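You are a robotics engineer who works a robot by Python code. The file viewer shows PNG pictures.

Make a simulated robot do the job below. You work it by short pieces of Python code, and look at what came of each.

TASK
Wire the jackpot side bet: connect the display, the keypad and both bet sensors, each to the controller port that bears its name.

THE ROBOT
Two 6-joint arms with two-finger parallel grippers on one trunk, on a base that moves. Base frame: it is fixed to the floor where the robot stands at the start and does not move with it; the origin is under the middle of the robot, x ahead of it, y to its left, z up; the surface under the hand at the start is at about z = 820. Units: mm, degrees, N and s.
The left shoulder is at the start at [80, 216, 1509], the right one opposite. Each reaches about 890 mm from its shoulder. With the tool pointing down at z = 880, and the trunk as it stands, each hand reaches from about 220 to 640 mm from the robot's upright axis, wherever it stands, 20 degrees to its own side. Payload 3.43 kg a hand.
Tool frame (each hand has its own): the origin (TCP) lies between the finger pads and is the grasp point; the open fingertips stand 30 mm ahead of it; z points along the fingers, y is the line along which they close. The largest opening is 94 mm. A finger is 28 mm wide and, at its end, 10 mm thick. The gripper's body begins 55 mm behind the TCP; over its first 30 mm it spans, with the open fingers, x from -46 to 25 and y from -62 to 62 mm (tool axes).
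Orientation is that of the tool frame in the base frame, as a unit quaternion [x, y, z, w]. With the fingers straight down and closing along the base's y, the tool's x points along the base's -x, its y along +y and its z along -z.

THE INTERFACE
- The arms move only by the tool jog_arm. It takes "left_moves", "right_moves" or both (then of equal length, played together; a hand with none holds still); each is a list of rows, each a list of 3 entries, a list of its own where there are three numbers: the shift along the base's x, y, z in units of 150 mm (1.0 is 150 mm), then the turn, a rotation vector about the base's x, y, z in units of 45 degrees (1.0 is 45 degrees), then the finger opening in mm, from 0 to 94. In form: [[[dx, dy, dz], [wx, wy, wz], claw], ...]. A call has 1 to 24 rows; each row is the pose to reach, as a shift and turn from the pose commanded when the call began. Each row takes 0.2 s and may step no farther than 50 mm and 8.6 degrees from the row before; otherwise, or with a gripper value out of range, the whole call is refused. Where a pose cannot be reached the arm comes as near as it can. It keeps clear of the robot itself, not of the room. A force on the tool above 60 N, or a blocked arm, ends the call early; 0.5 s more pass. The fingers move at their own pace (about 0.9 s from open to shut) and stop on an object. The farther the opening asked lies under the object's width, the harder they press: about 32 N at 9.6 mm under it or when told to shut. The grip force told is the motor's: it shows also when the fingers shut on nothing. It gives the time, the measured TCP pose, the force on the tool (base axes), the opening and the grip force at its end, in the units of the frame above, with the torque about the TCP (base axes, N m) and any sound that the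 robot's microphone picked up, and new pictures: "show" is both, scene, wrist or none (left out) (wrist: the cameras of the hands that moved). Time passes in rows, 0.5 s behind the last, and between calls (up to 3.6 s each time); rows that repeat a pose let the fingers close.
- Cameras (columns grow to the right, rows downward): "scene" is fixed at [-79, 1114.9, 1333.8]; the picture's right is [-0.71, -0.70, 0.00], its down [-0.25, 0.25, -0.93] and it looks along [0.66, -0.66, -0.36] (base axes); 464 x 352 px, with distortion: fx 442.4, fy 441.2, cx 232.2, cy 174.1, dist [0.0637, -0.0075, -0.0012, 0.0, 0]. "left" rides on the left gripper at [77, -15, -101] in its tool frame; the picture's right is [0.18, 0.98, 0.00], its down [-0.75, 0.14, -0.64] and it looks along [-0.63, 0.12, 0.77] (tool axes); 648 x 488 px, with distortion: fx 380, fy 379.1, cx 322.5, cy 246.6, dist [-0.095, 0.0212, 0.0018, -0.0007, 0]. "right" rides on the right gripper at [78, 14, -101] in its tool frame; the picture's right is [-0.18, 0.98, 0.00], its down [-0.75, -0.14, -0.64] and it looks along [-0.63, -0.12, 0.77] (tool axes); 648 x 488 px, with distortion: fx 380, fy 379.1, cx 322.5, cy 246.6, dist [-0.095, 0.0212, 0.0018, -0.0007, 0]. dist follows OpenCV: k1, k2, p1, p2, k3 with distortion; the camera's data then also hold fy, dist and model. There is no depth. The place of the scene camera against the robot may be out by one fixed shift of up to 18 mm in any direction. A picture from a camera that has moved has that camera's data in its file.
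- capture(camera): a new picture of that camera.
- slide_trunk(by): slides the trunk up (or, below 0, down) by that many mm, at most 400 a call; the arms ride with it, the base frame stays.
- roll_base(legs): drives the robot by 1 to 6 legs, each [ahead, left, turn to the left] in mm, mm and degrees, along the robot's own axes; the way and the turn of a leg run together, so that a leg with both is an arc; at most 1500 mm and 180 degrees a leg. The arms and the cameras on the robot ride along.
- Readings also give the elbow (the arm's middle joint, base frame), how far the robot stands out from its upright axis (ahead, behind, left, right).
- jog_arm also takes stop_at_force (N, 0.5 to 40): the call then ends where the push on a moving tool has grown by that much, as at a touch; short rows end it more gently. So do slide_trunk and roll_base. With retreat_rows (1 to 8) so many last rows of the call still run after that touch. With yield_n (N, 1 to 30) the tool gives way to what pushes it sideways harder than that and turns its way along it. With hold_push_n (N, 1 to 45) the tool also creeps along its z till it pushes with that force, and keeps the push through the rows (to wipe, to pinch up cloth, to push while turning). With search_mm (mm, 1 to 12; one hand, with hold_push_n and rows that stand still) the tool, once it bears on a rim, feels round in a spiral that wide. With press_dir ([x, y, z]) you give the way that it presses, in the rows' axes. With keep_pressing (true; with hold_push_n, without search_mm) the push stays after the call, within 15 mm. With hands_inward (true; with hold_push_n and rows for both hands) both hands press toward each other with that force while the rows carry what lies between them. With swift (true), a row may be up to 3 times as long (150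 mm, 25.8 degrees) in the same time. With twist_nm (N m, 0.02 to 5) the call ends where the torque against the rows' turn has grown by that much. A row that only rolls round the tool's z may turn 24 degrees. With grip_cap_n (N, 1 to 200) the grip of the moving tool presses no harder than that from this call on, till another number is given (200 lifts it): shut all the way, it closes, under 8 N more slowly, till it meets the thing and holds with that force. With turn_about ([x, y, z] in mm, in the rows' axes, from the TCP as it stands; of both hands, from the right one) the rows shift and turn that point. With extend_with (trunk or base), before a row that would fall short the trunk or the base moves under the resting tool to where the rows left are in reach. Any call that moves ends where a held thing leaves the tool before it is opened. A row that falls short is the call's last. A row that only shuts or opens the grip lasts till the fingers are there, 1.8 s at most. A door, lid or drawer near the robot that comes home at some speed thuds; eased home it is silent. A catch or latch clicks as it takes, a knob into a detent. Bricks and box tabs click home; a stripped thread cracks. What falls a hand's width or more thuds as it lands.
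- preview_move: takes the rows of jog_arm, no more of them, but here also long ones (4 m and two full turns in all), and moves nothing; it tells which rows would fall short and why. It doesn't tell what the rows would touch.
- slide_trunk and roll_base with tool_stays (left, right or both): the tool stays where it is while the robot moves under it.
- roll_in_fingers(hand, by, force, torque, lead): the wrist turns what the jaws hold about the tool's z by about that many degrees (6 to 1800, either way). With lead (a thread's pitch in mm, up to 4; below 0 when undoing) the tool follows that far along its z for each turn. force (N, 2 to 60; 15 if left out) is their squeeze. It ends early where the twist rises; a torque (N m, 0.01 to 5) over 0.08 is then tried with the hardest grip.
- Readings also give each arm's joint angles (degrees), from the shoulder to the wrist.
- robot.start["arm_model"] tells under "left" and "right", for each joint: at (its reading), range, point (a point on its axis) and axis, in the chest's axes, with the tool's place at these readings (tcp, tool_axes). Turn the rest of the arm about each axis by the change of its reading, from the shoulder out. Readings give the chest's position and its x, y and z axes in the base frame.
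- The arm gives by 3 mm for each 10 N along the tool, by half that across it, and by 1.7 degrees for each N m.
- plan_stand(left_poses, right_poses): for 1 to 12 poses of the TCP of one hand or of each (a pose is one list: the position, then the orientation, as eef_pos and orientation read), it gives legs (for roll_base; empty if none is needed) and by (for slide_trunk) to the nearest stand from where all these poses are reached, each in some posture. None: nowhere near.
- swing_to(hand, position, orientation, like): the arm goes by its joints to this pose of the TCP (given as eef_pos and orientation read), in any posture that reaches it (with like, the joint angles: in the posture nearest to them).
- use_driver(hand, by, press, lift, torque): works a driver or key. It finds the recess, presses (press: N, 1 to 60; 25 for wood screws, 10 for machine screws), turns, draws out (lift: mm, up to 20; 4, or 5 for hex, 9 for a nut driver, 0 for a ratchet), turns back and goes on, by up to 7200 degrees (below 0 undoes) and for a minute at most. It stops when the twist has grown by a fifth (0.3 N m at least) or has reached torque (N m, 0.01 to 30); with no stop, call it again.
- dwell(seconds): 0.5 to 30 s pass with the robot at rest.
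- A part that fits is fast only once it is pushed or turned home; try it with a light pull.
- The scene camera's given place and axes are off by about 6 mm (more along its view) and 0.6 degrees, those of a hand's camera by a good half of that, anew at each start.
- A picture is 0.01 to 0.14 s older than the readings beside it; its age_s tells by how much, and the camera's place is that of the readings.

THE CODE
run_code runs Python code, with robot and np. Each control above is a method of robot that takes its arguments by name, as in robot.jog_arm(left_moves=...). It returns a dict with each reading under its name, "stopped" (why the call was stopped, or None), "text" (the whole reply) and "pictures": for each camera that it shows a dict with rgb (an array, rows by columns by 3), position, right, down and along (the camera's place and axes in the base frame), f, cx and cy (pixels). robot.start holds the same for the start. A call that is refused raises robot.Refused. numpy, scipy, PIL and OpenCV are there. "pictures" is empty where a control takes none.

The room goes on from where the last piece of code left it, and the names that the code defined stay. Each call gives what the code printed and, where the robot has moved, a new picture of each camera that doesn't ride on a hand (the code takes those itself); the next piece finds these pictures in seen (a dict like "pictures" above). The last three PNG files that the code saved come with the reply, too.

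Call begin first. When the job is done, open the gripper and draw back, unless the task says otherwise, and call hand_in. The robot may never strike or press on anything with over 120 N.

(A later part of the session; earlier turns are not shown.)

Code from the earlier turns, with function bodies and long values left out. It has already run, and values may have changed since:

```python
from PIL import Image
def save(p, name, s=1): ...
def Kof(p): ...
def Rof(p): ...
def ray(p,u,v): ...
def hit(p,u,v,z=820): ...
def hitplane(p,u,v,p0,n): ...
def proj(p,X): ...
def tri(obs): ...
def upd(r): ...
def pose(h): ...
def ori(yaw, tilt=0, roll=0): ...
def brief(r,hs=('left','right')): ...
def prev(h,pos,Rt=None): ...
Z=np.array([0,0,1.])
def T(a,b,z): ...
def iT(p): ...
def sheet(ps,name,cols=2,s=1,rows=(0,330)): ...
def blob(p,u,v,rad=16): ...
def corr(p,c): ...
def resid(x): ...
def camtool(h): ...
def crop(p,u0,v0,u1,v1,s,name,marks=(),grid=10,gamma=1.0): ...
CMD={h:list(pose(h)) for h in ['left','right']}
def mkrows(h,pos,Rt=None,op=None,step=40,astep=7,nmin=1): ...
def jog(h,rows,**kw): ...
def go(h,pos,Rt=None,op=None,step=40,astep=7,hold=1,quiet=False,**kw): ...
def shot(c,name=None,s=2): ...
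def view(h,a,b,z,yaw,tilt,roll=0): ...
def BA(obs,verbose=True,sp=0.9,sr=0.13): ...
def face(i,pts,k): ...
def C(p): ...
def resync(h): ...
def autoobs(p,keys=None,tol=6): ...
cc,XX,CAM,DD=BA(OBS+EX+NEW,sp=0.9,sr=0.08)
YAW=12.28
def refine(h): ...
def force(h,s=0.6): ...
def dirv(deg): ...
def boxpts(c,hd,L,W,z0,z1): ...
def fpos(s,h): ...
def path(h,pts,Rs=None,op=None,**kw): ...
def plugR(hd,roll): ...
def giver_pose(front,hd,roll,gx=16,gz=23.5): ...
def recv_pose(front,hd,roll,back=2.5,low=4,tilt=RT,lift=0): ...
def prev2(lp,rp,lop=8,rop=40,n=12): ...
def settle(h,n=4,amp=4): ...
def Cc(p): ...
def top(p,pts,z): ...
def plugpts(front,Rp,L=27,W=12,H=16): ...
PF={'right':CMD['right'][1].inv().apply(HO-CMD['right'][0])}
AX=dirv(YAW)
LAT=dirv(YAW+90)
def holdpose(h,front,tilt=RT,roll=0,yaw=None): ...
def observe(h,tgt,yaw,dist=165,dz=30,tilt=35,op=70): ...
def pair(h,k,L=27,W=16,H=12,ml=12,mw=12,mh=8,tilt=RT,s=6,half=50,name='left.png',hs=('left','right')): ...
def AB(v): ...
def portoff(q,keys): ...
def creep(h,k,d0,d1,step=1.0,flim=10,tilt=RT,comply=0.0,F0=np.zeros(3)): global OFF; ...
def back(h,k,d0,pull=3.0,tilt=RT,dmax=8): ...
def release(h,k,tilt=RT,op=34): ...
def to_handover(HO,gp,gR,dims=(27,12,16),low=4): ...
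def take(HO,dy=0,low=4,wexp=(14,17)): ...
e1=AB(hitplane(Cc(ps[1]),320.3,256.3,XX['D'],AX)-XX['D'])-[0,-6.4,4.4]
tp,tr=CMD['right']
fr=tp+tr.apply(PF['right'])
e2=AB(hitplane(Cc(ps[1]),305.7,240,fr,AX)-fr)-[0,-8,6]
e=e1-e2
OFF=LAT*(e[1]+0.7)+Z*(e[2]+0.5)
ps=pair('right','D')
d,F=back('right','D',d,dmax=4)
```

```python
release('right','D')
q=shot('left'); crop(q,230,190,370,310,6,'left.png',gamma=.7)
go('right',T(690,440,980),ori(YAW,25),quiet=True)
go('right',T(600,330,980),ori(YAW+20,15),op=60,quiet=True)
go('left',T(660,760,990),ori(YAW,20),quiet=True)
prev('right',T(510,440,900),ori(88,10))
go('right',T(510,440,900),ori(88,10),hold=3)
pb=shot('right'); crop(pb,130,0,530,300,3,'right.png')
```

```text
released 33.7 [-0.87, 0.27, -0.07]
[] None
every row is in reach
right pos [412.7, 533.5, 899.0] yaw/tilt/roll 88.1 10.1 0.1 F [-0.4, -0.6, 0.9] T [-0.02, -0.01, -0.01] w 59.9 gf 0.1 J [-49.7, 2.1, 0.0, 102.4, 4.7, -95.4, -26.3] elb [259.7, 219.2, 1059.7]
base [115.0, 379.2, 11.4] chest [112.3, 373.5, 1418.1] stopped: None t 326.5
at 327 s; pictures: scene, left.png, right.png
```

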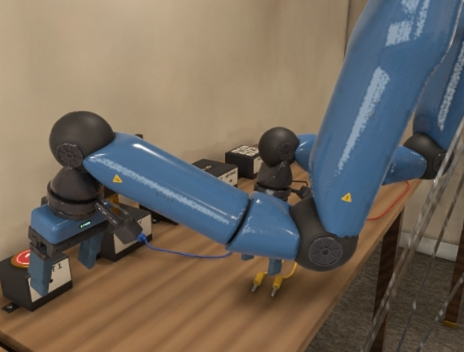

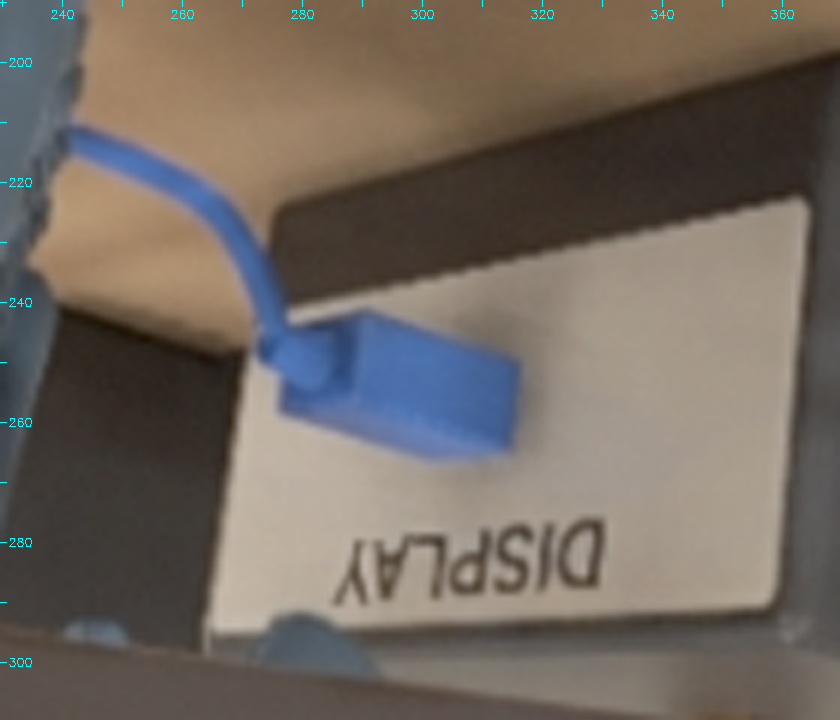

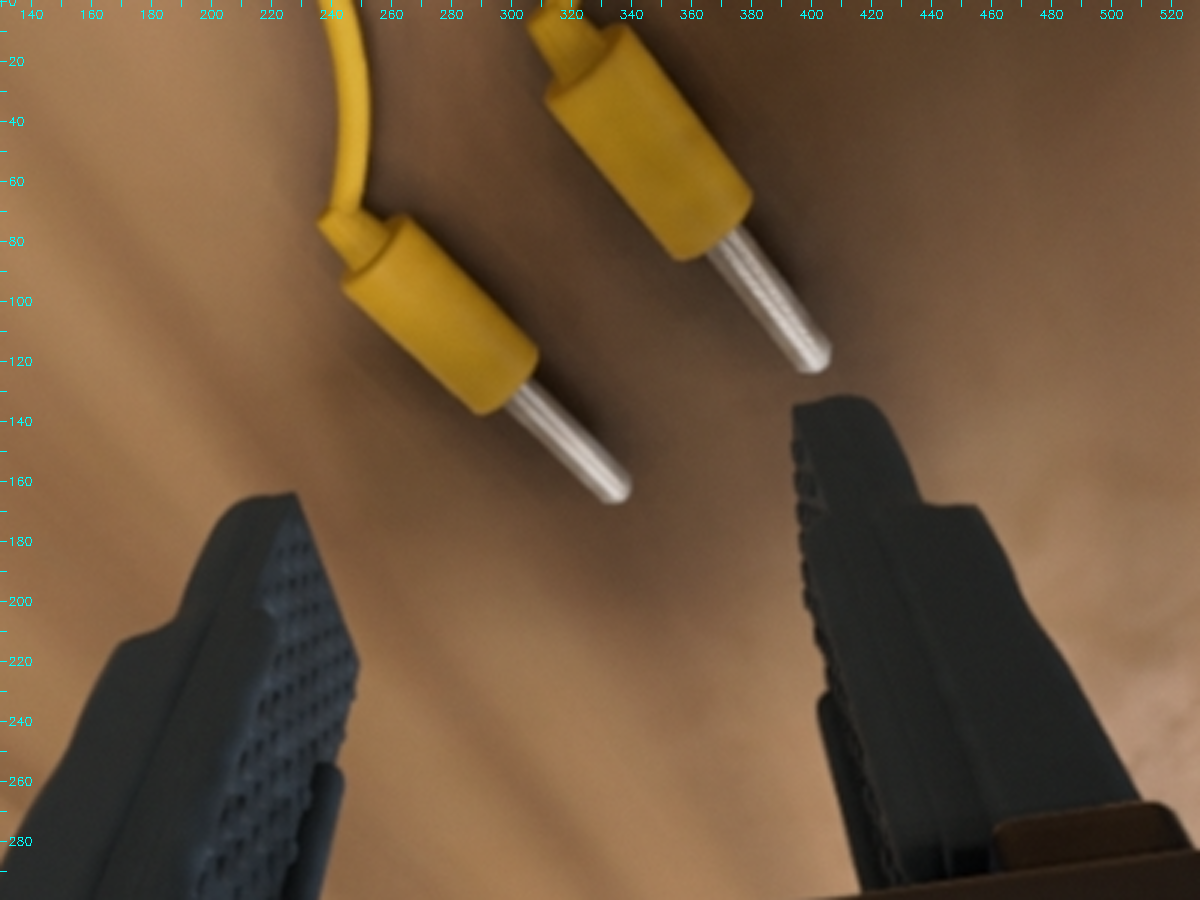

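```python
def jack(p,rear,front,tip,z=827):
    cq=Cc(p); rr=np.array([hit(cq,*x,z) for x in rear]); ff=np.array([hit(cq,*x,z) for x in front]); t=hit(cq,*tip,z)
    d=t-rr.mean(0); hd=np.degrees(np.arctan2(d[1],d[0]))
    print('front',iT(ff.mean(0)),'hd',hd,'body',np.linalg.norm(ff.mean(0)-rr.mean(0)),'dia',np.linalg.norm(ff[0]-ff[1]),np.linalg.norm(rr[0]-rr[1]),'pin',np.linalg.norm(t-ff.mean(0)),'tip',iT(t))
    return ff.mean(0),hd
fy2,hy2=jack(pb,[(243.5,95),(265.5,72)],[(289.5,138),(309,118)],(338,165.5))
fy1,hy1=jack(pb,[(311.5,32),(338.5,9)],[(355.5,86.5),(380.5,66)],(403.5,123))
JT=10
def jack_grasp(front,hd,back=2.5,clear=1.2,tilt=JT):
    Rt=ori(hd,tilt); corner=np.array([front[0],front[1],0])-dirv(hd)*back+Z*(819.8+clear+28*np.sin(np.radians(tilt)))
    return corner-Rt.apply([-14,0,30]),Rt
gp,gR=jack_grasp(fy2,hy2)
r=go('right',gp+[0,0,20],gR,op=34,hold=3)
p1=shot('right')
def jackpts(front,hd,L=26,D=14,pin=28): 
    f,n=dirv(hd),dirv(hd+90); return np.array([front+n*D/2,front-n*D/2,front-f*L+n*D/2,front-f*L-n*D/2,front+f*pin])
crop(p1,230,80,430,280,5,'left.png',list(proj(Cc(p1),jackpts(fy2,hy2))),gamma=.7)
```

```text
front [519.39 445.71 827.  ] hd 117.12236894515222 body 28.904553835819303 dia 14.300926936188237 14.706429526354306 pin 29.32150606216954 tip [511.16 473.85 827.  ]
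front [481.6  435.18 827.  ] hd 116.82477222093563 body 29.155263865920844 dia 13.471593928975148 13.272214896968615 pin 29.582459458391458 tip [473.67 463.68 827.  ]
right pos [430.8, 522.7, 872.6] yaw/tilt/roll 117.1 10.1 0.2 F [-0.5, -0.9, -0.4] T [-0.02, 0.01, -0.02] w 33.7 gf 0.1 J [-44.3, 3.7, 0.0, 95.8, 9.1, -94.6, -60.4] elb [267.1, 228.6, 1055.4]
base [115.0, 379.2, 11.4] chest [112.1, 373.7, 1418.1] stopped: None t 328.2
at 328 s; pictures: scene, left.png
```

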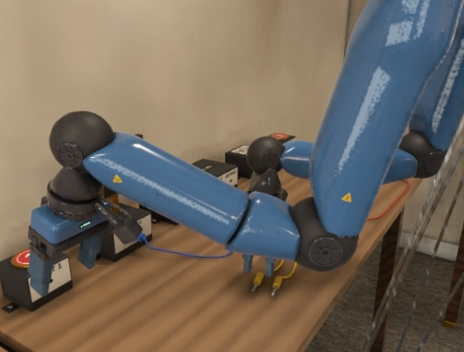

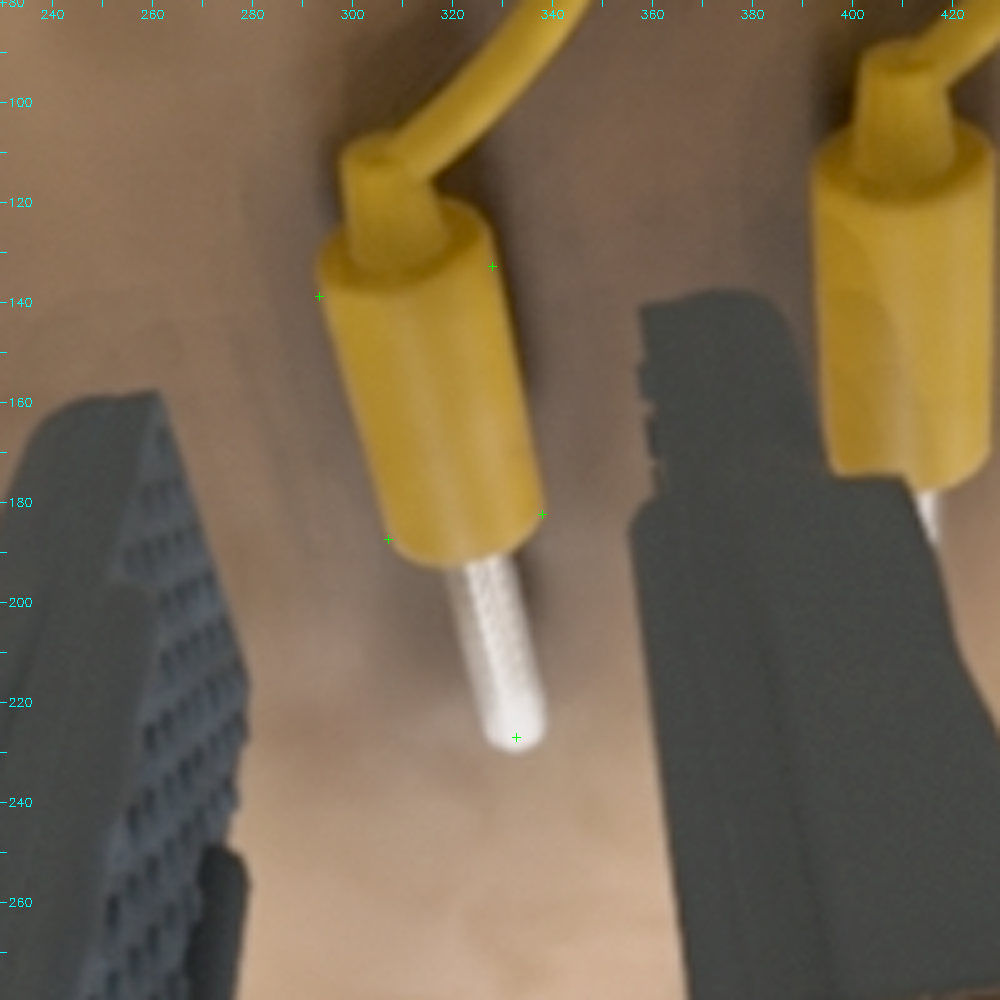

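```python
r=go('right',gp,gR,step=5,hold=3)
r=go('right',gp,gR,op=0,hold=6)
assert 12<r['right_gripper_width']<16
PF['right']=gR.inv().apply(fy2-gp); print(PF['right']); PF['right'][1]=0
go('right',gp+[0,0,60],gR,step=15,quiet=True)
go('right',*holdpose('right',T(600,330,910),JT,yaw=60),step=20,astep=5,quiet=True)
go('right',*holdpose('right',XX['c1']-AX*110+[0,0,25],JT),step=20,astep=5,quiet=True)
go('right',*holdpose('right',XX['c1']-AX*45,JT),step=12,hold=2)
go('left',T(680,480,1000),ori(YAW-30,25),quiet=True)
observe('left',XX['c1']-AX*20,-60,dist=170,dz=50,tilt=32)
upd(robot.dwell(seconds=.5))
def jpair(h,k,s=6,half=50,name='left.png',hs=('left','right'),pin=29.5):
    out=[];ps=[]
    tp,tr=CMD[h]; fr=tp+tr.apply(PF[h]); Rp=tr*ori(0,JT).inv()
    pts=np.array([fr,fr+Rp.apply([pin,0,0]),fr+Rp.apply([pin-3.2,0,0])])
    for c in hs:
        q=shot(c); ps.append(q); cq=Cc(q); u,v=proj(cq,(XX[k]+fr)/2).astype(int)
        u=int(np.clip(u,half,648-half)); v=int(np.clip(v,half,488-half))
        out.append(crop(q,u-half,v-half,u+half,v+half,s,None,list(proj(cq,pts))+[(*proj(cq,XX[k]),(255,0,0))],gamma=.7))
    Image.fromarray(np.hstack(out)).save(name); return ps
ps=jpair('right','c1'); sheet(ps,'right.png')
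```

```text
right pos [432.1, 521.5, 853.1] yaw/tilt/roll 117.0 10.1 0.3 F [0.2, -0.1, 0.3] T [-0.01, -0.01, 0.0] w 33.7 gf 0.0 J [-44.2, 3.7, 0.0, 92.5, 9.1, -91.4, -61.0] elb [267.1, 228.6, 1055.4]
base [115.0, 379.2, 11.4] chest [112.2, 373.7, 1418.1] stopped: None t 329.7
right pos [432.2, 521.6, 852.8] yaw/tilt/roll 117.0 10.1 0.3 F [0.2, -0.3, -0.1] T [-0.01, 0.0, 0.01] w 12.4 gf 31.8 J [-44.2, 3.7, 0.0, 92.4, 9.1, -91.3, -61.0] elb [267.1, 228.6, 1055.4]
base [115.0, 379.2, 11.4] chest [112.2, 373.7, 1418.1] stopped: None t 331.9
[-16.66   0.    29.31]
right pos [697.0, 373.3, 886.9] yaw/tilt/roll 12.4 10.0 -0.1 F [0.3, 0.3, -0.7] T [-0.03, 0.0, -0.02] w 12.4 gf 31.9 J [-12.5, 18.3, 0.0, 79.0, -2.0, -87.5, 11.1] elb [370.1, 236.5, 1086.0]
base [115.0, 379.2, 11.4] chest [112.4, 373.8, 1418.1] stopped: None t 340.3
left pos [626.2, 509.4, 912.1] yaw/tilt/roll -47.9 32.2 0.1 F [0.4, -0.6, -0.5] T [-0.02, 0.0, -0.03] w 69.4 gf 0.0 J [-12.7, 7.7, 0.0, 92.8, 23.2, -77.9, -46.7] elb [235.7, 598.2, 1064.2]
base [115.0, 379.2, 11.4] chest [113.0, 373.9, 1417.9] stopped: None t 345.7
at 346 s; pictures: scene, left.png, right.png
```

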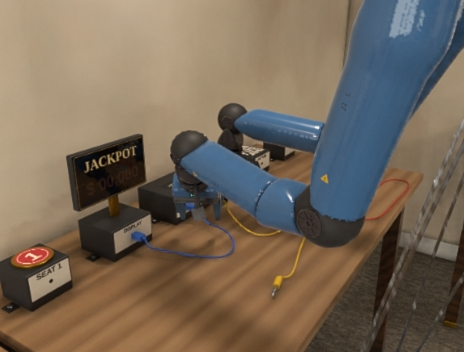

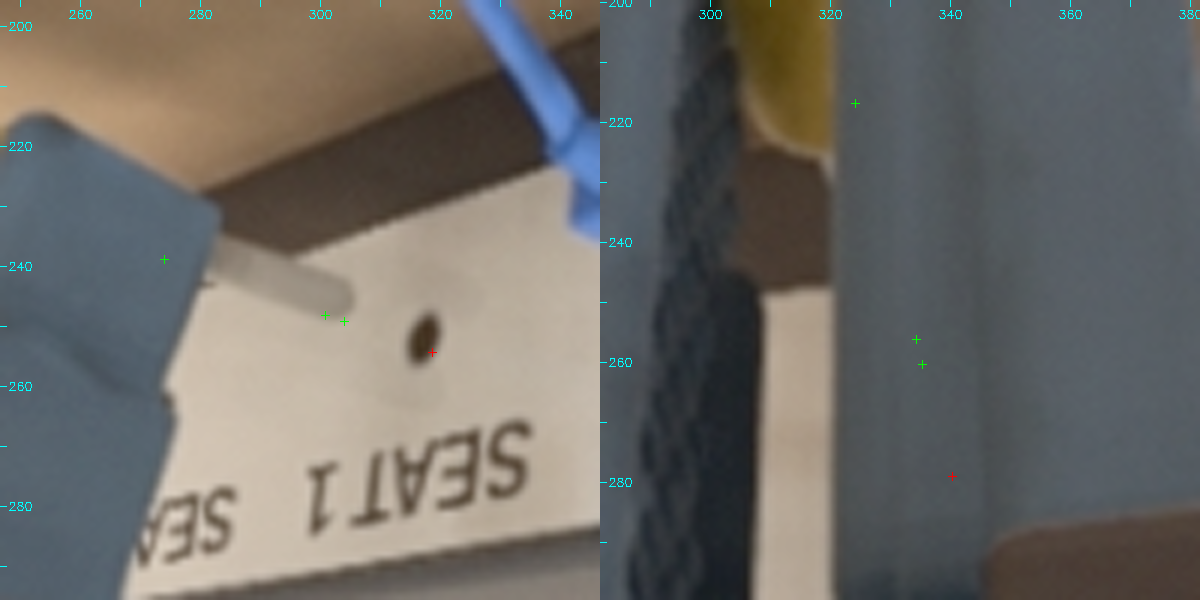

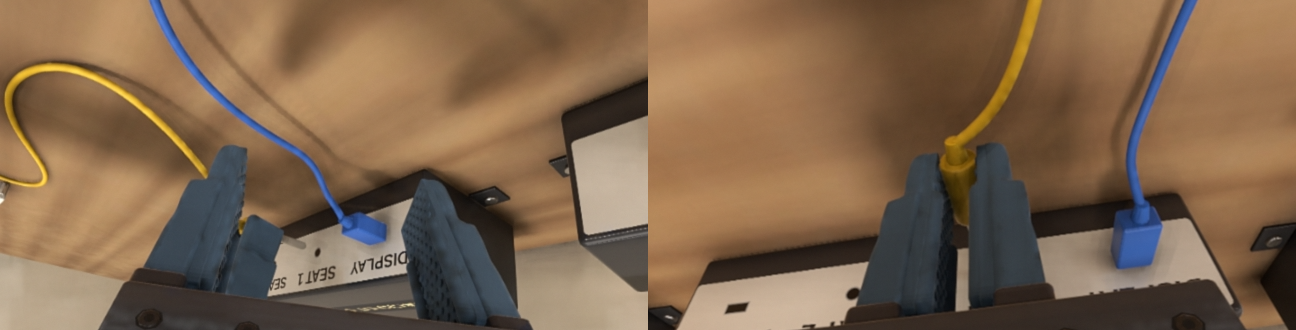

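```python
portoff(ps[1],['cK']); portoff(ps[0],['c1'])
q=ps[1]; cq=Cc(q)
tp,tr=CMD['right']; fr=tp+tr.apply(PF['right'])
bl=plugpts(XX['cD'],plugR(YAW,0),26.8,16,12)
ims=[crop(q,170,270,250,320,8,None,[proj(cq,XX['c2'])]+[proj(cq,XX['c2']+LAT*-3.55)],gamma=.7),crop(q,450,230,530,280,8,None,list(proj(cq,bl)),gamma=.7)]
im2=crop(ps[0],270,220,350,270,8,None,list(proj(Cc(ps[0]),[fr+AX*x for x in (10,20,26.3,29.5)]))+[proj(Cc(ps[0]),XX['c1'])],gamma=1.5)
im3=crop(q,270,130,350,230,4,None,list(proj(cq,[fr+AX*x+LAT*y for x in (0,-29) for y in (-7,7)])),gamma=.7)
im3=np.hstack([im3,np.zeros((400,320,3),np.uint8)])
Image.fromarray(np.vstack([np.hstack(ims),np.hstack([im2,im3])])).save('left.png')
```

```text
right cK pred [ 92.83 310.52] found [ 88.28 307.62] area 169.0 offset [ 0.   -3.98 -2.39]
left c1 pred [318.53 254.17] found [317.17 252.05] area 33.9375 offset [ 0.   -2.27 -2.35]
at 346 s; pictures: left.png
```

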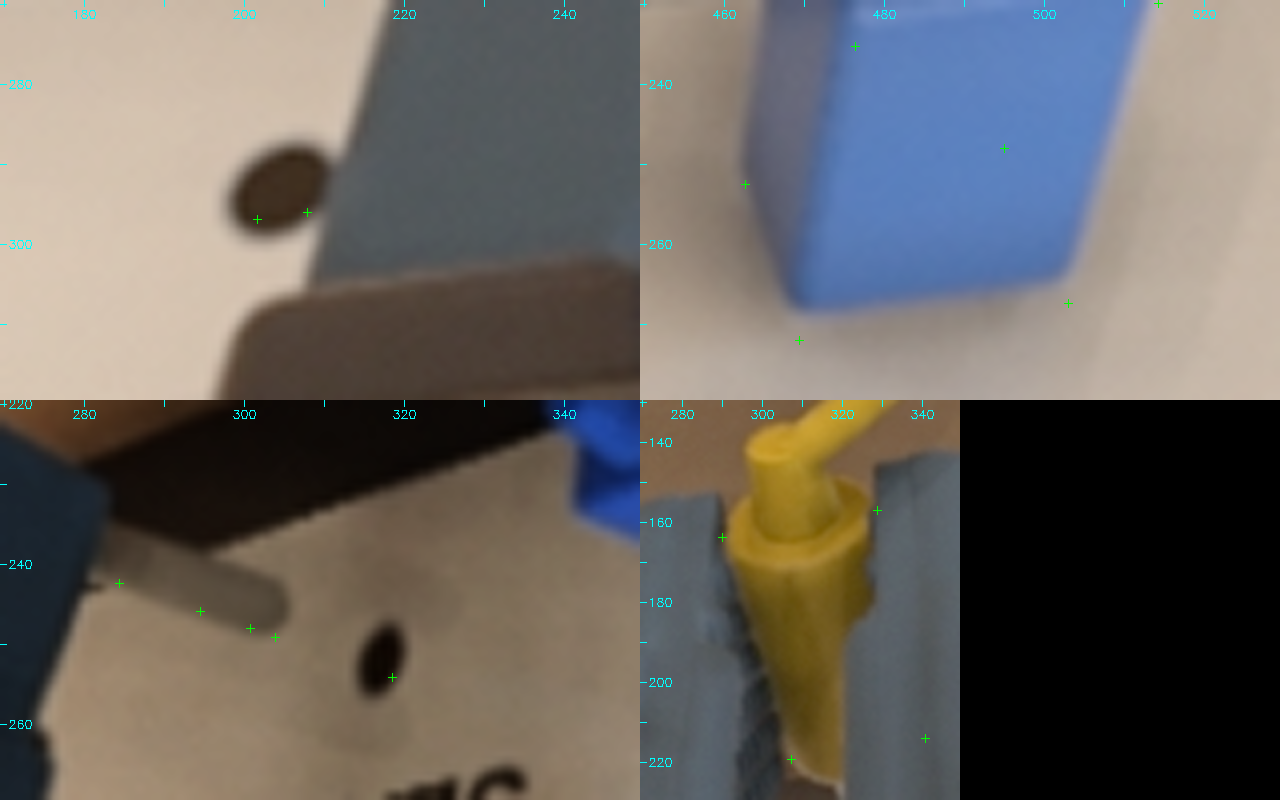

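```python
OFF=LAT*-1.0+Z*0.4
go('right',*holdpose('right',XX['c1']+OFF-AX*35,JT),step=4,hold=2,quiet=True)
d,F=creep('right','c1',35,22,1.0,7,tilt=JT,comply=.35)
ps=jpair('right','c1')
```

```text
d 34.0 F [ 0.02  0.19 -0.21] front [-32.86  -1.16   0.31] off [-1.   0.4] T [0.02, -0.01, -0.01] w 12.4 []
d 33.0 F [-0.18  0.03 -0.13] front [-30.78  -1.     0.31] off [-1.   0.4] T [0.02, 0.0, 0.01] w 12.4 []
d 32.0 F [ 0.19  0.28 -0.7 ] front [-31.01  -2.07   0.81] off [-1.   0.4] T [0.01, -0.01, -0.01] w 12.4 []
d 31.0 F [ 0.37  0.16 -0.44] front [-30.05  -0.5    1.41] off [-1.    0.37] T [0.02, 0.0, -0.03] w 12.4 []
d 30.0 F [ 0.04  0.42 -0.27] front [-28.89  -0.34   0.51] off [-1.    0.37] T [-0.01, 0.03, 0.0] w 12.4 []
d 29.0 F [-0.46  0.58 -0.03] front [-28.14  -0.65   1.21] off [-1.    0.37] T [-0.02, 0.01, 0.04] w 12.4 []
d 28.0 F [-0.4   0.49 -0.32] front [-26.15   0.04   0.81] off [-1.    0.37] T [0.03, 0.03, 0.03] w 12.4 []
d 27.0 F [-1.15  1.12  0.89] front [-24.35  -0.58   0.32] off [-1.    0.37] T [0.05, 0.01, 0.07] w 12.4 []
d 26.0 F [-1.39  2.36  0.68] front [-24.05  -0.65   0.42] off [-0.82  0.47] T [0.07, -0.01, 0.09] w 12.4 []
d 25.0 F [-0.8   0.65  0.78] front [-24.35   0.37   1.37] off [-0.22  0.49] T [-0.02, 0.01, -0.03] w 12.4 []
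d 24.0 F [-0.09 -0.07  0.81] front [-21.69  -0.07   2.27] off [-0.2   0.56] T [0.02, -0.03, -0.02] w 12.4 []
d 23.0 F [0.02 0.18 0.35] front [-20.56   0.2    1.01] off [-0.2   0.63] T [-0.01, -0.06, 0.05] w 12.4 []
d 22.0 F [-1.11  0.46  0.47] front [-20.56   0.2    1.01] off [-0.2   0.63] T [-0.01, -0.05, 0.04] w 12.4 []
at 356 s; pictures: scene, left.png
```

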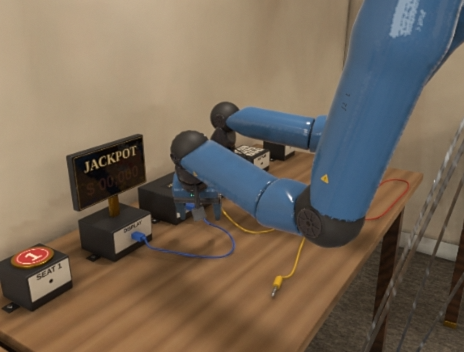

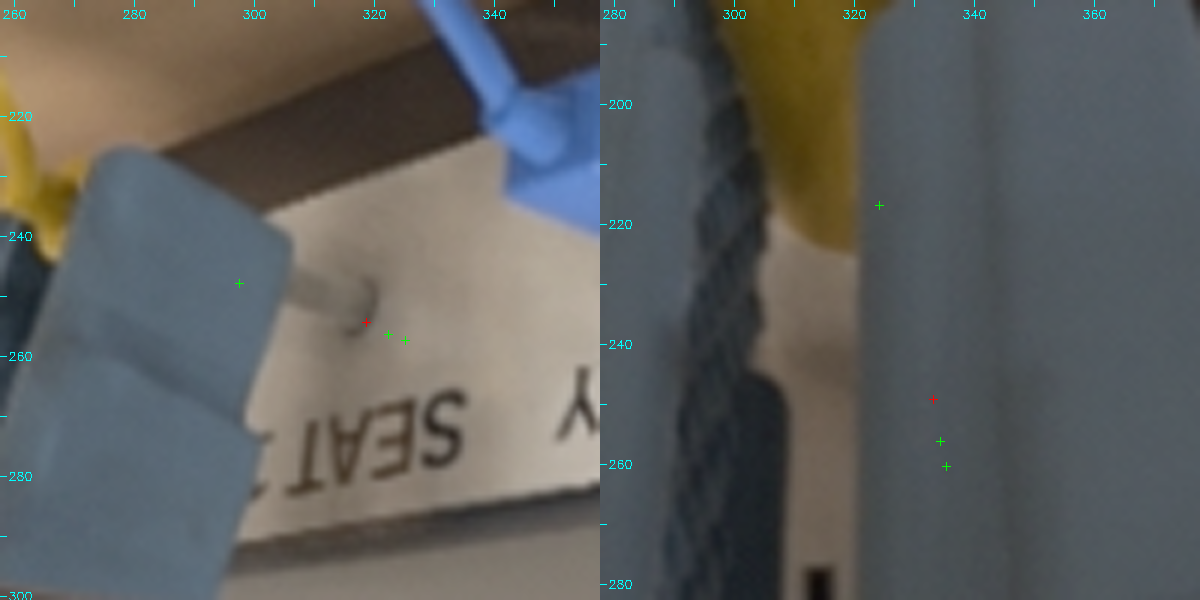

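```python
d,F=creep('right','c1',22,8,2.0,12,tilt=JT,comply=.3)
d,F=creep('right','c1',d,-9,1.0,18,tilt=JT,comply=.2)
ps=jpair('right','c1')
```

```text
d 20.0 F [-1.11  0.11  1.2 ] front [-20.1    0.41   1.31] off [-0.2   0.63] T [0.01, 0.01, 0.05] w 12.4 []
d 18.0 F [-3.47  1.46  1.64] front [-17.75   0.27   0.97] off [-0.2   0.81] T [0.01, 0.0, 0.05] w 12.4 []
d 16.0 F [-3.1   0.41 -0.81] front [-13.92  -0.26   1.52] off [0.06 1.12] T [-0.01, 0.07, 0.02] w 12.4 []
d 14.0 F [-2.8  -0.24  0.19] front [-14.5    0.34   1.62] off [0.06 1.06] T [-0.04, 0.07, -0.02] w 12.4 []
d 12.0 F [-3.14 -0.38 -0.25] front [-11.93  -1.24   2.18] off [0.06 1.06] T [-0.04, 0.12, -0.03] w 12.4 []
d 10.0 F [-5.12  0.3   1.6 ] front [-11.34   0.06   0.68] off [0.06 1.06] T [0.01, 0.09, 0.07] w 12.4 []
d 8.0 F [-7.78 -0.06  2.33] front [-10.73  -1.16   1.63] off [0.06 1.36] T [-0.04, 0.12, -0.05] w 12.4 []
d 7.0 F [-9.74  0.8   0.85] front [-10.35   0.     0.41] off [0.06 1.88] T [-0.04, 0.25, 0.03] w 12.4 []
d 6.0 F [-10.75  -1.23   0.24] front [-10.12   0.02   0.51] off [0.1  1.93] T [-0.07, 0.24, -0.03] w 12.4 []
d 5.0 F [-9.98 -0.76  0.49] front [-7.28  1.52  1.45] off [-0.03  1.93] T [-0.07, 0.25, -0.05] w 12.4 []
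d 4.0 F [-9.35 -0.59  0.37] front [-7.28  1.56  1.45] off [-0.06  1.93] T [-0.02, 0.22, -0.04] w 12.4 []
d 3.0 F [-9.14 -0.29 -0.17] front [-6.15 -0.32  1.55] off [-0.06  1.93] T [-0.05, 0.21, 0.0] w 12.4 []
d 2.0 F [-8.67  0.78  1.33] front [-3.54  0.44  0.64] off [-0.06  1.93] T [-0.01, 0.16, 0.02] w 12.4 []
d 1.0 F [-9.    1.09  0.74] front [-3.43 -0.2   2.2 ] off [-0.02  2.08] T [-0.01, 0.23, 0.05] w 12.4 []
d 0.0 F [-8.83  0.2   0.36] front [-2.36  0.67  0.65] off [0.07 2.1 ] T [-0.01, 0.19, 0.0] w 12.4 []
d -1.0 F [-8.64  0.31  0.71] front [-2.28  0.73  0.69] off [0.07 2.1 ] T [-0.04, 0.19, 0.0] w 12.4 []
d -2.0 F [-9.34  0.57  0.73] front [-0.78  0.19  1.39] off [0.07 2.13] T [-0.01, 0.22, 0.06] w 12.4 []
d -3.0 F [-9.27  0.68  0.12] front [ 0.08 -0.31  1.95] off [0.07 2.15] T [-0.03, 0.23, 0.04] w 12.4 ['heard: snap']
d -4.0 F [-10.48   0.11   0.37] front [ 0.37 -0.43  0.45] off [0.09 2.15] T [-0.05, 0.26, -0.02] w 12.4 []
d -5.0 F [-11.96  -0.36   0.21] front [ 0.34 -0.33  0.5 ] off [0.09 2.15] T [-0.06, 0.25, 0.02] w 12.4 []
d -6.0 F [-15.2    0.59   0.67] front [ 0.39 -0.34  0.46] off [0.09 2.15] T [-0.06, 0.25, 0.0] w 12.4 []
d -7.0 F [-17.31  -0.83   2.86] front [ 0.39 -0.34  0.46] off [0.09 2.17] T [-0.02, 0.23, 0.02] w 12.4 []
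d -8.0 F [-18.14   0.17   1.78] front [ 0.33 -0.38  0.52] off [0.04 2.62] T [-0.04, 0.31, 0.02] w 12.4 []
at 373 s; pictures: scene, left.png
```

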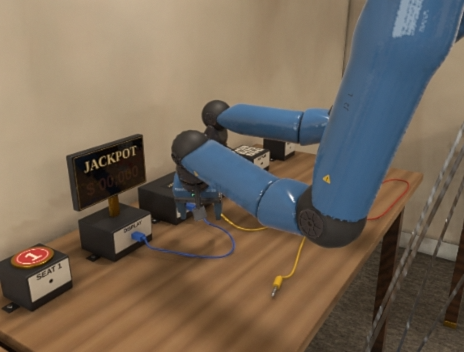

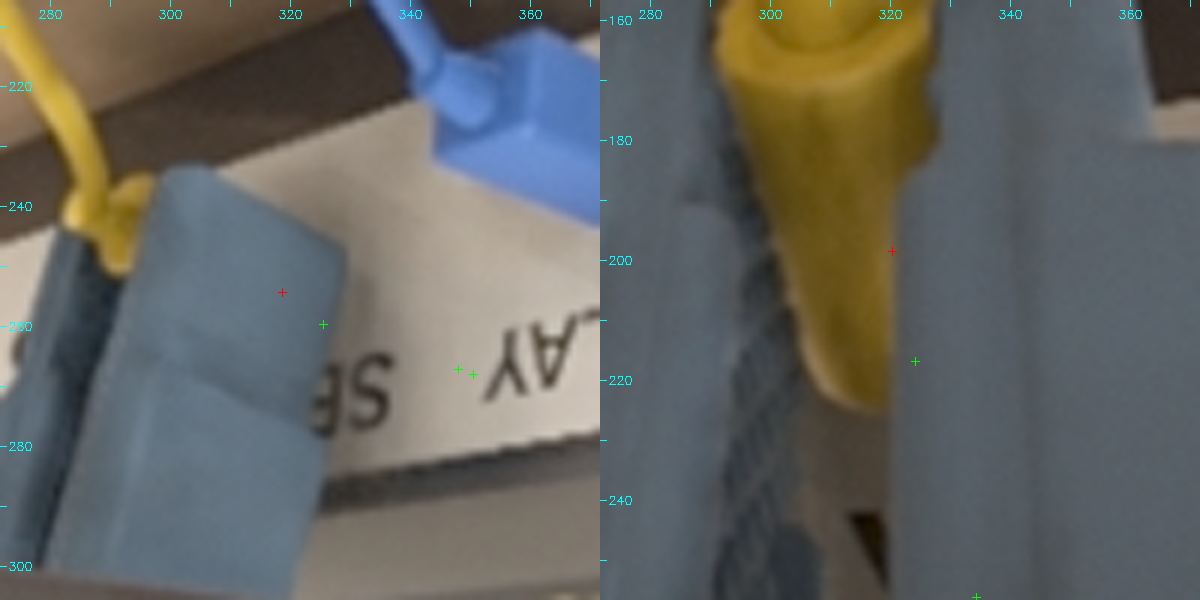

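```python
OFF=LAT*0.0+Z*1.0
go('right',*holdpose('right',XX['c1']+OFF+AX*1,JT),step=2,hold=1,quiet=True)
d,F=back('right','c1',-1,tilt=JT,dmax=4)
release('right','c1',JT,op=32)
q=shot('left'); crop(q,230,190,390,310,6,'left.png',gamma=.7)
go('right',T(690,100,980),ori(YAW,25),quiet=True)
go('left',T(620,450,990),ori(YAW,15),op=60,quiet=True)
prev('left',T(490,440,900),ori(117,10))
go('left',T(520,440,920),ori(70,10),quiet=True)
go('left',T(490,440,895),ori(117,10),hold=3)
pb=shot('left'); crop(pb,130,0,530,300,3,'right.png')
```

```text
back d 0.0 F [-3.51  0.93  0.97] front [ 0.39 -0.3   0.22] []
back d 1.0 F [-0.94  0.51  0.83] front [ 0.4  -0.33  0.31] []
back d 2.0 F [ 0.72  0.9  -0.01] front [ 0.43 -0.39  0.25] []
back d 3.0 F [3.55 0.77 1.68] front [1.71 0.22 1.84] []
released 31.5 [-1.26, -0.21, 0.37]
[] None
every row is in reach
left pos [392.3, 528.3, 895.7] yaw/tilt/roll 116.9 10.2 -0.2 F [-0.4, -0.1, 0.1] T [-0.01, 0.03, -0.02] w 59.3 gf 0.0 J [-33.3, -11.9, 0.0, 116.1, -7.4, -111.6, 136.8] elb [113.6, 612.6, 1055.5]
base [115.0, 379.2, 11.4] chest [112.2, 373.5, 1417.6] stopped: None t 389.9
at 390 s; pictures: scene, left.png, right.png
```

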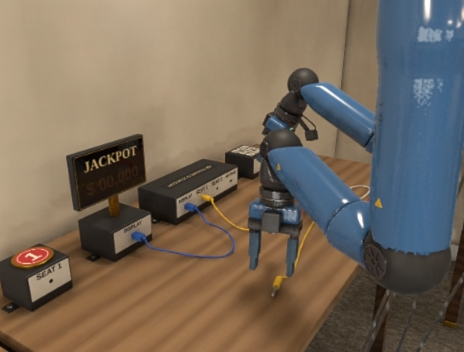

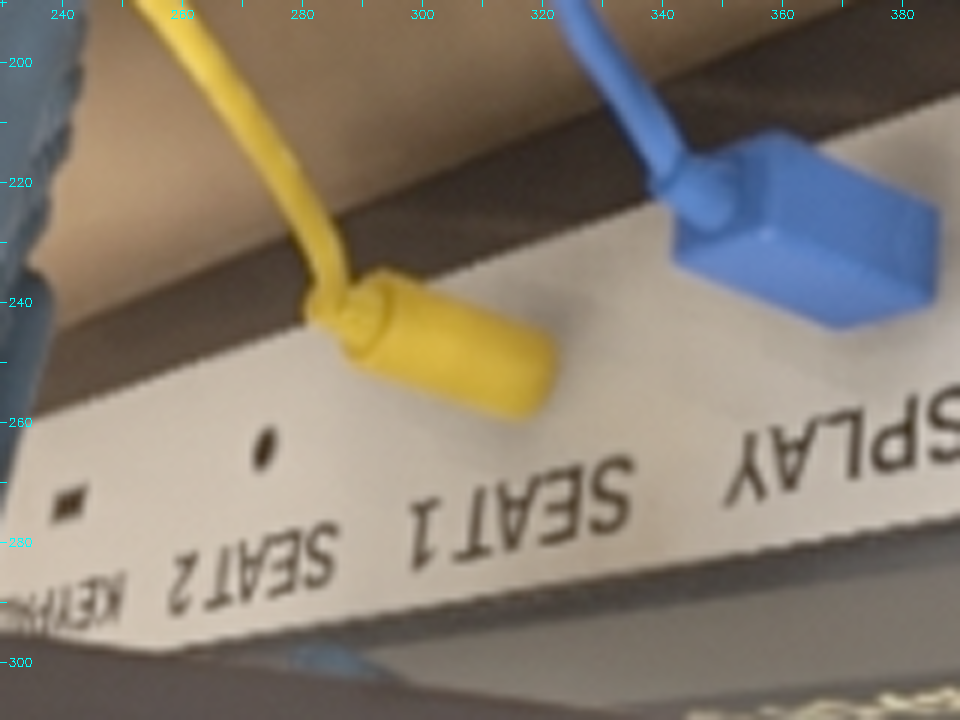

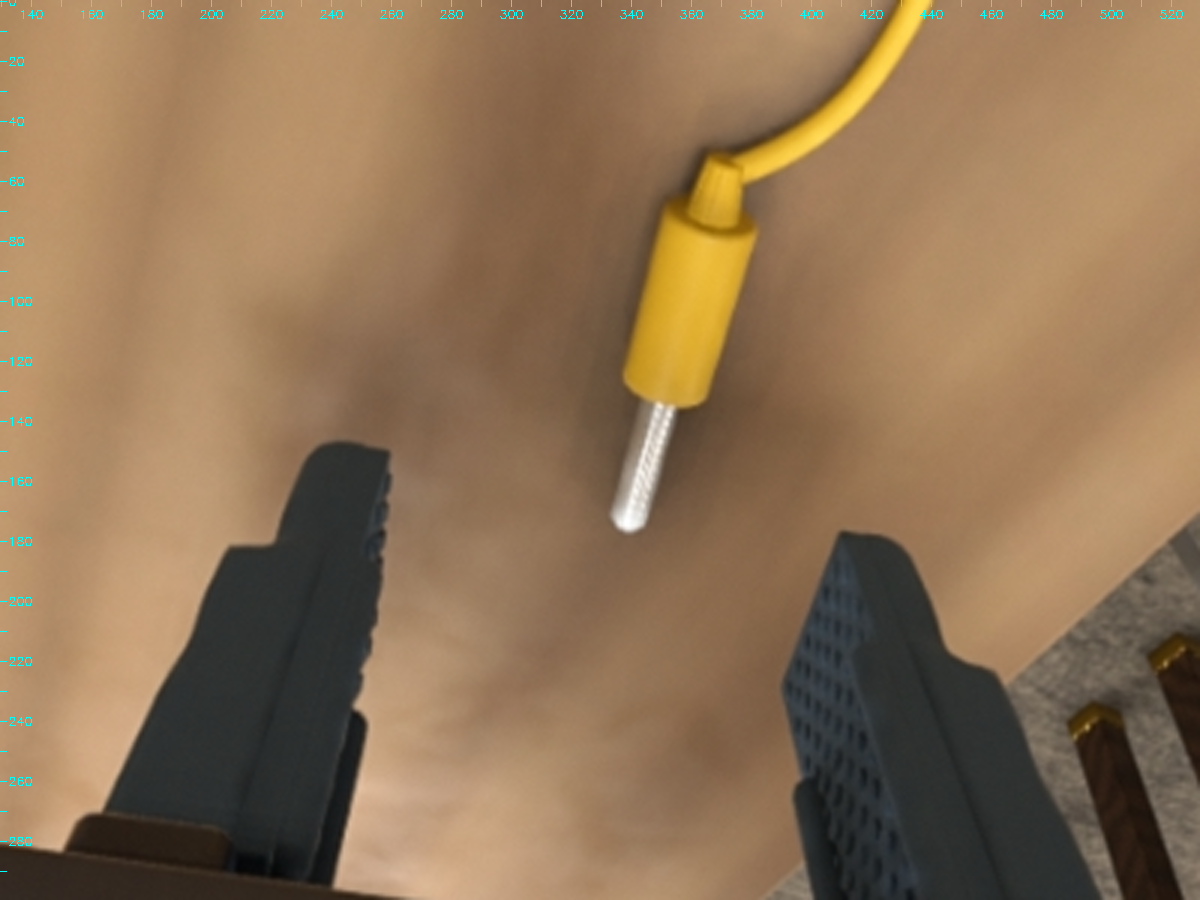

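```python
fy1,hy1=jack(pb,[(350.7,70.5),(381.7,77.5)],[(337.3,126),(365.5,131.5)],(338.7,176.3))
gp,gR=jack_grasp(fy1,hy1)
r=go('left',gp+[0,0,20],gR,op=34,hold=2,quiet=True)
r=go('left',gp,gR,step=5,hold=3,stop_at_force=5)
p1=shot('left')
crop(p1,230,80,430,280,4,'scene.png',list(proj(Cc(p1),jackpts(fy1,hy1,29))),gamma=.7)
assert not r['stopped']
r=go('left',gp,gR,op=0,hold=6)
assert 11.5<r['left_gripper_width']<15
PF['left']=gR.inv().apply(fy1-gp); print(PF['left']); PF['left'][1]=0
go('left',gp+[0,0,40],gR,step=15,quiet=True)
go('left',*holdpose('left',T(580,580,900),JT,yaw=80),step=20,astep=5,quiet=True)
go('left',*holdpose('left',XX['S1']-AX*120+[0,0,25],JT,yaw=35),step=20,astep=5)
go('left',*holdpose('left',XX['S1']-AX*48,JT),step=12,hold=2)
d_=dirv(YAW+55); prev('right',XX['S1']-AX*20-d_*185+Z*55,ori(YAW+55,32))
```

```text
front [482.93 435.08 827.  ] hd 117.43797923023129 body 27.515280919801338 dia 13.819040278955015 13.709631602763226 pin 29.520063945289863 tip [474.8  463.45 827.  ]
left pos [396.5, 503.8, 853.2] yaw/tilt/roll 117.5 10.1 -0.1 F [1.1, 0.2, -0.6] T [-0.02, 0.03, -0.01] w 33.5 gf 0.1 J [-37.4, -10.1, 0.0, 106.9, -6.4, -104.9, 142.4] elb [126.0, 610.7, 1055.6]
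base [115.0, 379.2, 11.4] chest [112.3, 373.4, 1417.6] stopped: None t 392.4
left pos [396.6, 503.8, 852.9] yaw/tilt/roll 117.5 10.1 -0.1 F [-0.9, 0.0, 0.0] T [0.02, -0.03, 0.0] w 12.3 gf 32.2 J [-37.4, -10.1, 0.0, 106.8, -6.4, -104.8, 142.4] elb [126.0, 610.7, 1055.6]
base [115.0, 379.2, 11.4] chest [112.2, 373.5, 1417.6] stopped: None t 394.6
[-16.66  -0.    29.31]
left pos [526.9, 802.9, 911.4] yaw/tilt/roll 34.7 10.1 -0.3 F [0.6, -0.5, -0.6] T [0.0, 0.01, 0.0] w 12.3 gf 31.7 J [16.6, 6.5, 0.0, 99.7, -1.1, -96.1, 6.8] elb [217.2, 634.6, 1060.3]
base [115.0, 379.2, 11.4] chest [112.1, 373.4, 1417.6] stopped: None t 400.4
left pos [593.7, 826.6, 888.2] yaw/tilt/roll 12.2 10.0 -0.0 F [0.3, 0.5, -0.5] T [0.0, -0.04, 0.05] w 12.3 gf 31.7 J [16.9, 17.5, 0.0, 80.2, 2.7, -88.1, -15.7] elb [277.5, 667.8, 1085.8]
base [115.0, 379.2, 11.4] chest [112.4, 373.6, 1417.6] stopped: None t 402.3
every row is in reach
at 402 s; pictures: scene, scene.png
```

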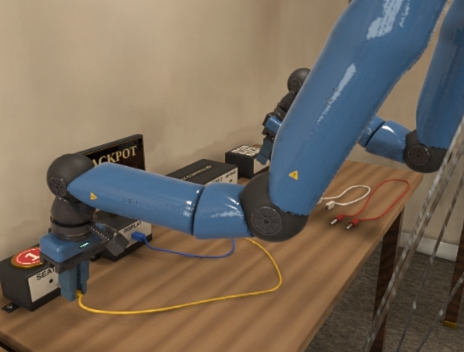

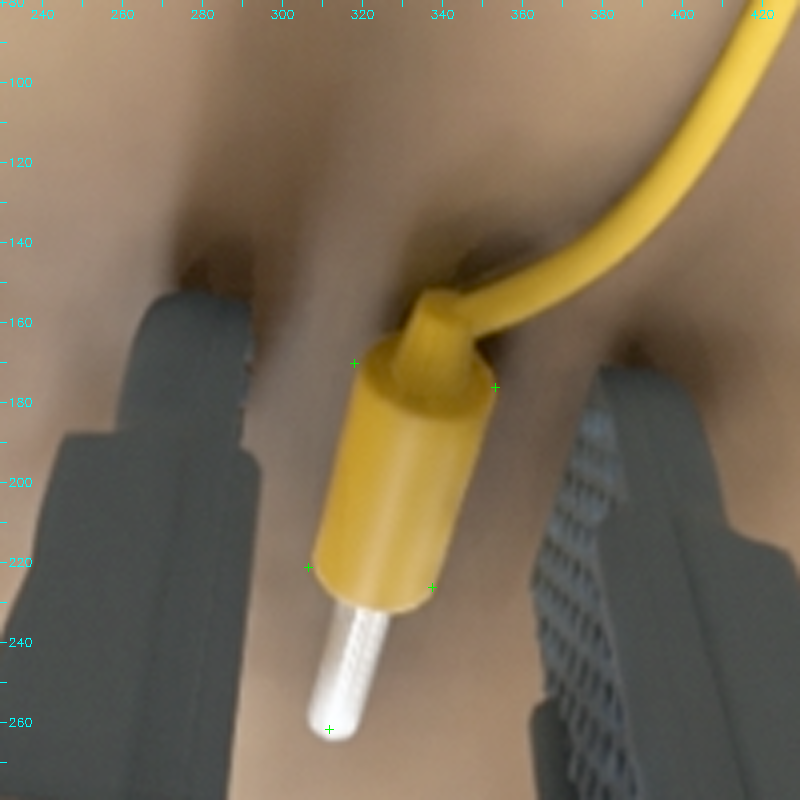

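```python
go('right',T(680,380,1000),ori(YAW+35,28),op=70,quiet=True)
observe('right',XX['S1']-AX*20,55,dist=185,dz=55,tilt=32)
upd(robot.dwell(seconds=.5))
ps=jpair('left','S1',s=8,half=40); sheet(ps,'right.png')
portoff(ps[1],['S1'])
```

```text
right pos [571.8, 668.0, 918.8] yaw/tilt/roll 67.1 32.1 -0.1 F [0.2, -0.6, 0.0] T [-0.03, -0.02, 0.03] w 69.7 gf 0.0 J [-41.4, 21.8, 0.0, 74.3, 8.4, -64.9, -16.0] elb [337.5, 311.2, 1097.2]
base [115.0, 379.2, 11.4] chest [113.9, 373.1, 1419.0] stopped: None t 406.9
right S1 pred [330.45 250.3 ] found [333.32 247.06] area 32.0625 offset [ 0.    4.25 -3.69]
at 407 s; pictures: scene, left.png, right.png
```

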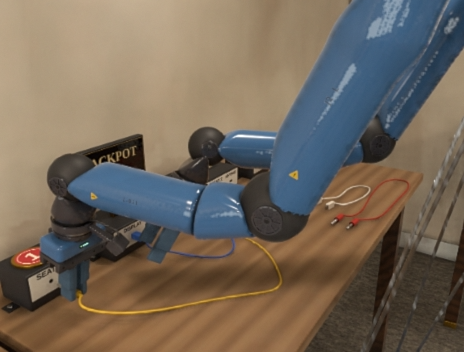

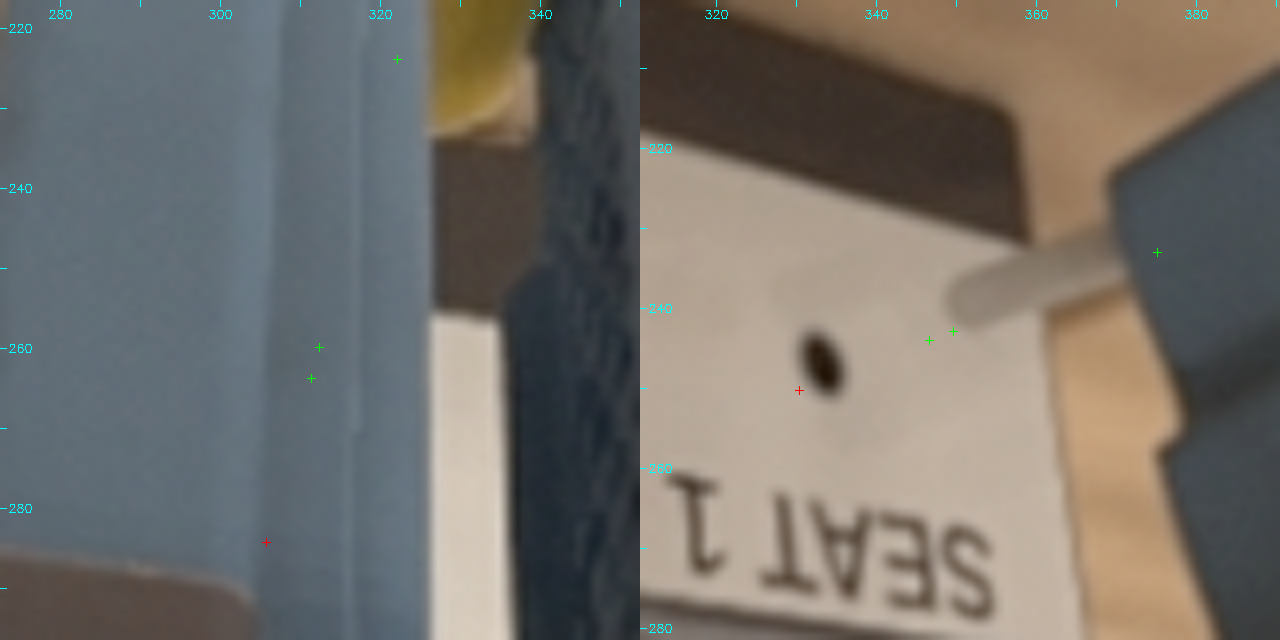

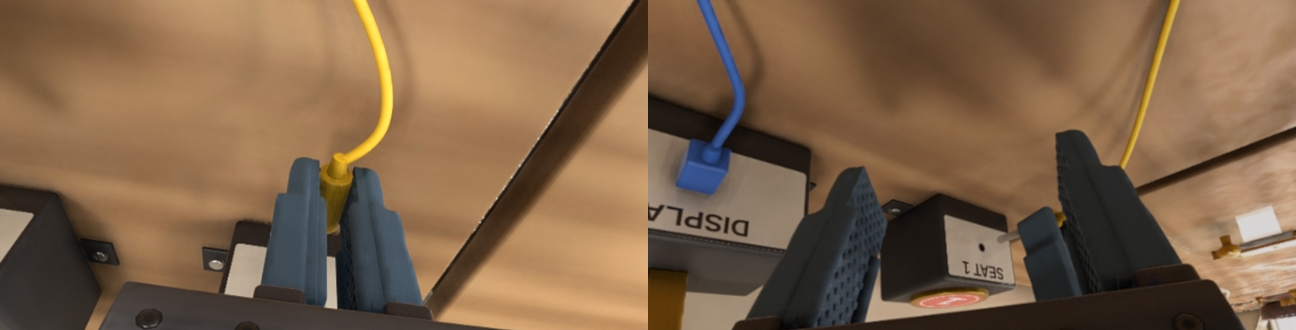

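```python
OFF=Z*0.6
go('left',*holdpose('left',XX['S1']+OFF-AX*33,JT),step=4,hold=2,quiet=True)
d,F=creep('left','S1',33,22,1.0,7,tilt=JT,comply=.35)
ps=jpair('left','S1',s=8,half=40)
```

```text
d 32.0 F [ 0.24 -0.28 -0.11] front [-30.63  -1.15   0.73] off [0.  0.6] T [-0.02, 0.02, 0.0] w 12.3 []
d 31.0 F [ 0.45  0.4  -0.24] front [-31.03  -0.66   0.43] off [0.  0.6] T [-0.01, 0.02, -0.01] w 12.3 []
d 30.0 F [ 0.34  0.37 -0.16] front [-29.55   0.04   0.73] off [0.  0.6] T [0.0, -0.01, 0.02] w 12.3 []
d 29.0 F [ 0.3  -0.11  0.26] front [-27.86  -0.22   1.73] off [0.  0.6] T [0.04, -0.02, -0.01] w 12.3 []
d 28.0 F [-0.06  0.   -0.24] front [-27.29   0.06   1.33] off [0.  0.6] T [-0.01, -0.04, -0.01] w 12.3 []
d 27.0 F [-0.45  0.15 -0.76] front [-27.18  -0.79   0.83] off [0.  0.6] T [0.01, 0.07, 0.04] w 12.3 []
d 26.0 F [-1.17  1.45 -1.38] front [-25.1    0.09   0.69] off [0.   0.54] T [0.01, 0.09, 0.08] w 12.3 []
d 25.0 F [-0.22  1.36 -0.35] front [-22.88  -1.     1.08] off [0.3  0.27] T [0.05, -0.03, 0.08] w 12.3 []
d 24.0 F [-0.1   0.61 -0.78] front [-23.01  -0.93   1.33] off [0.56 0.27] T [-0.01, 0.0, 0.03] w 12.3 []
d 23.0 F [-0.68  1.48 -0.98] front [-22.67  -0.96   1.39] off [0.57 0.21] T [0.01, 0.1, 0.08] w 12.3 []
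d 22.0 F [-0.16  0.44 -0.1 ] front [-21.86  -0.6   -0.93] off [0.87 0.07] T [0.01, 0.01, 0.04] w 12.3 []
at 417 s; pictures: scene, left.png
```

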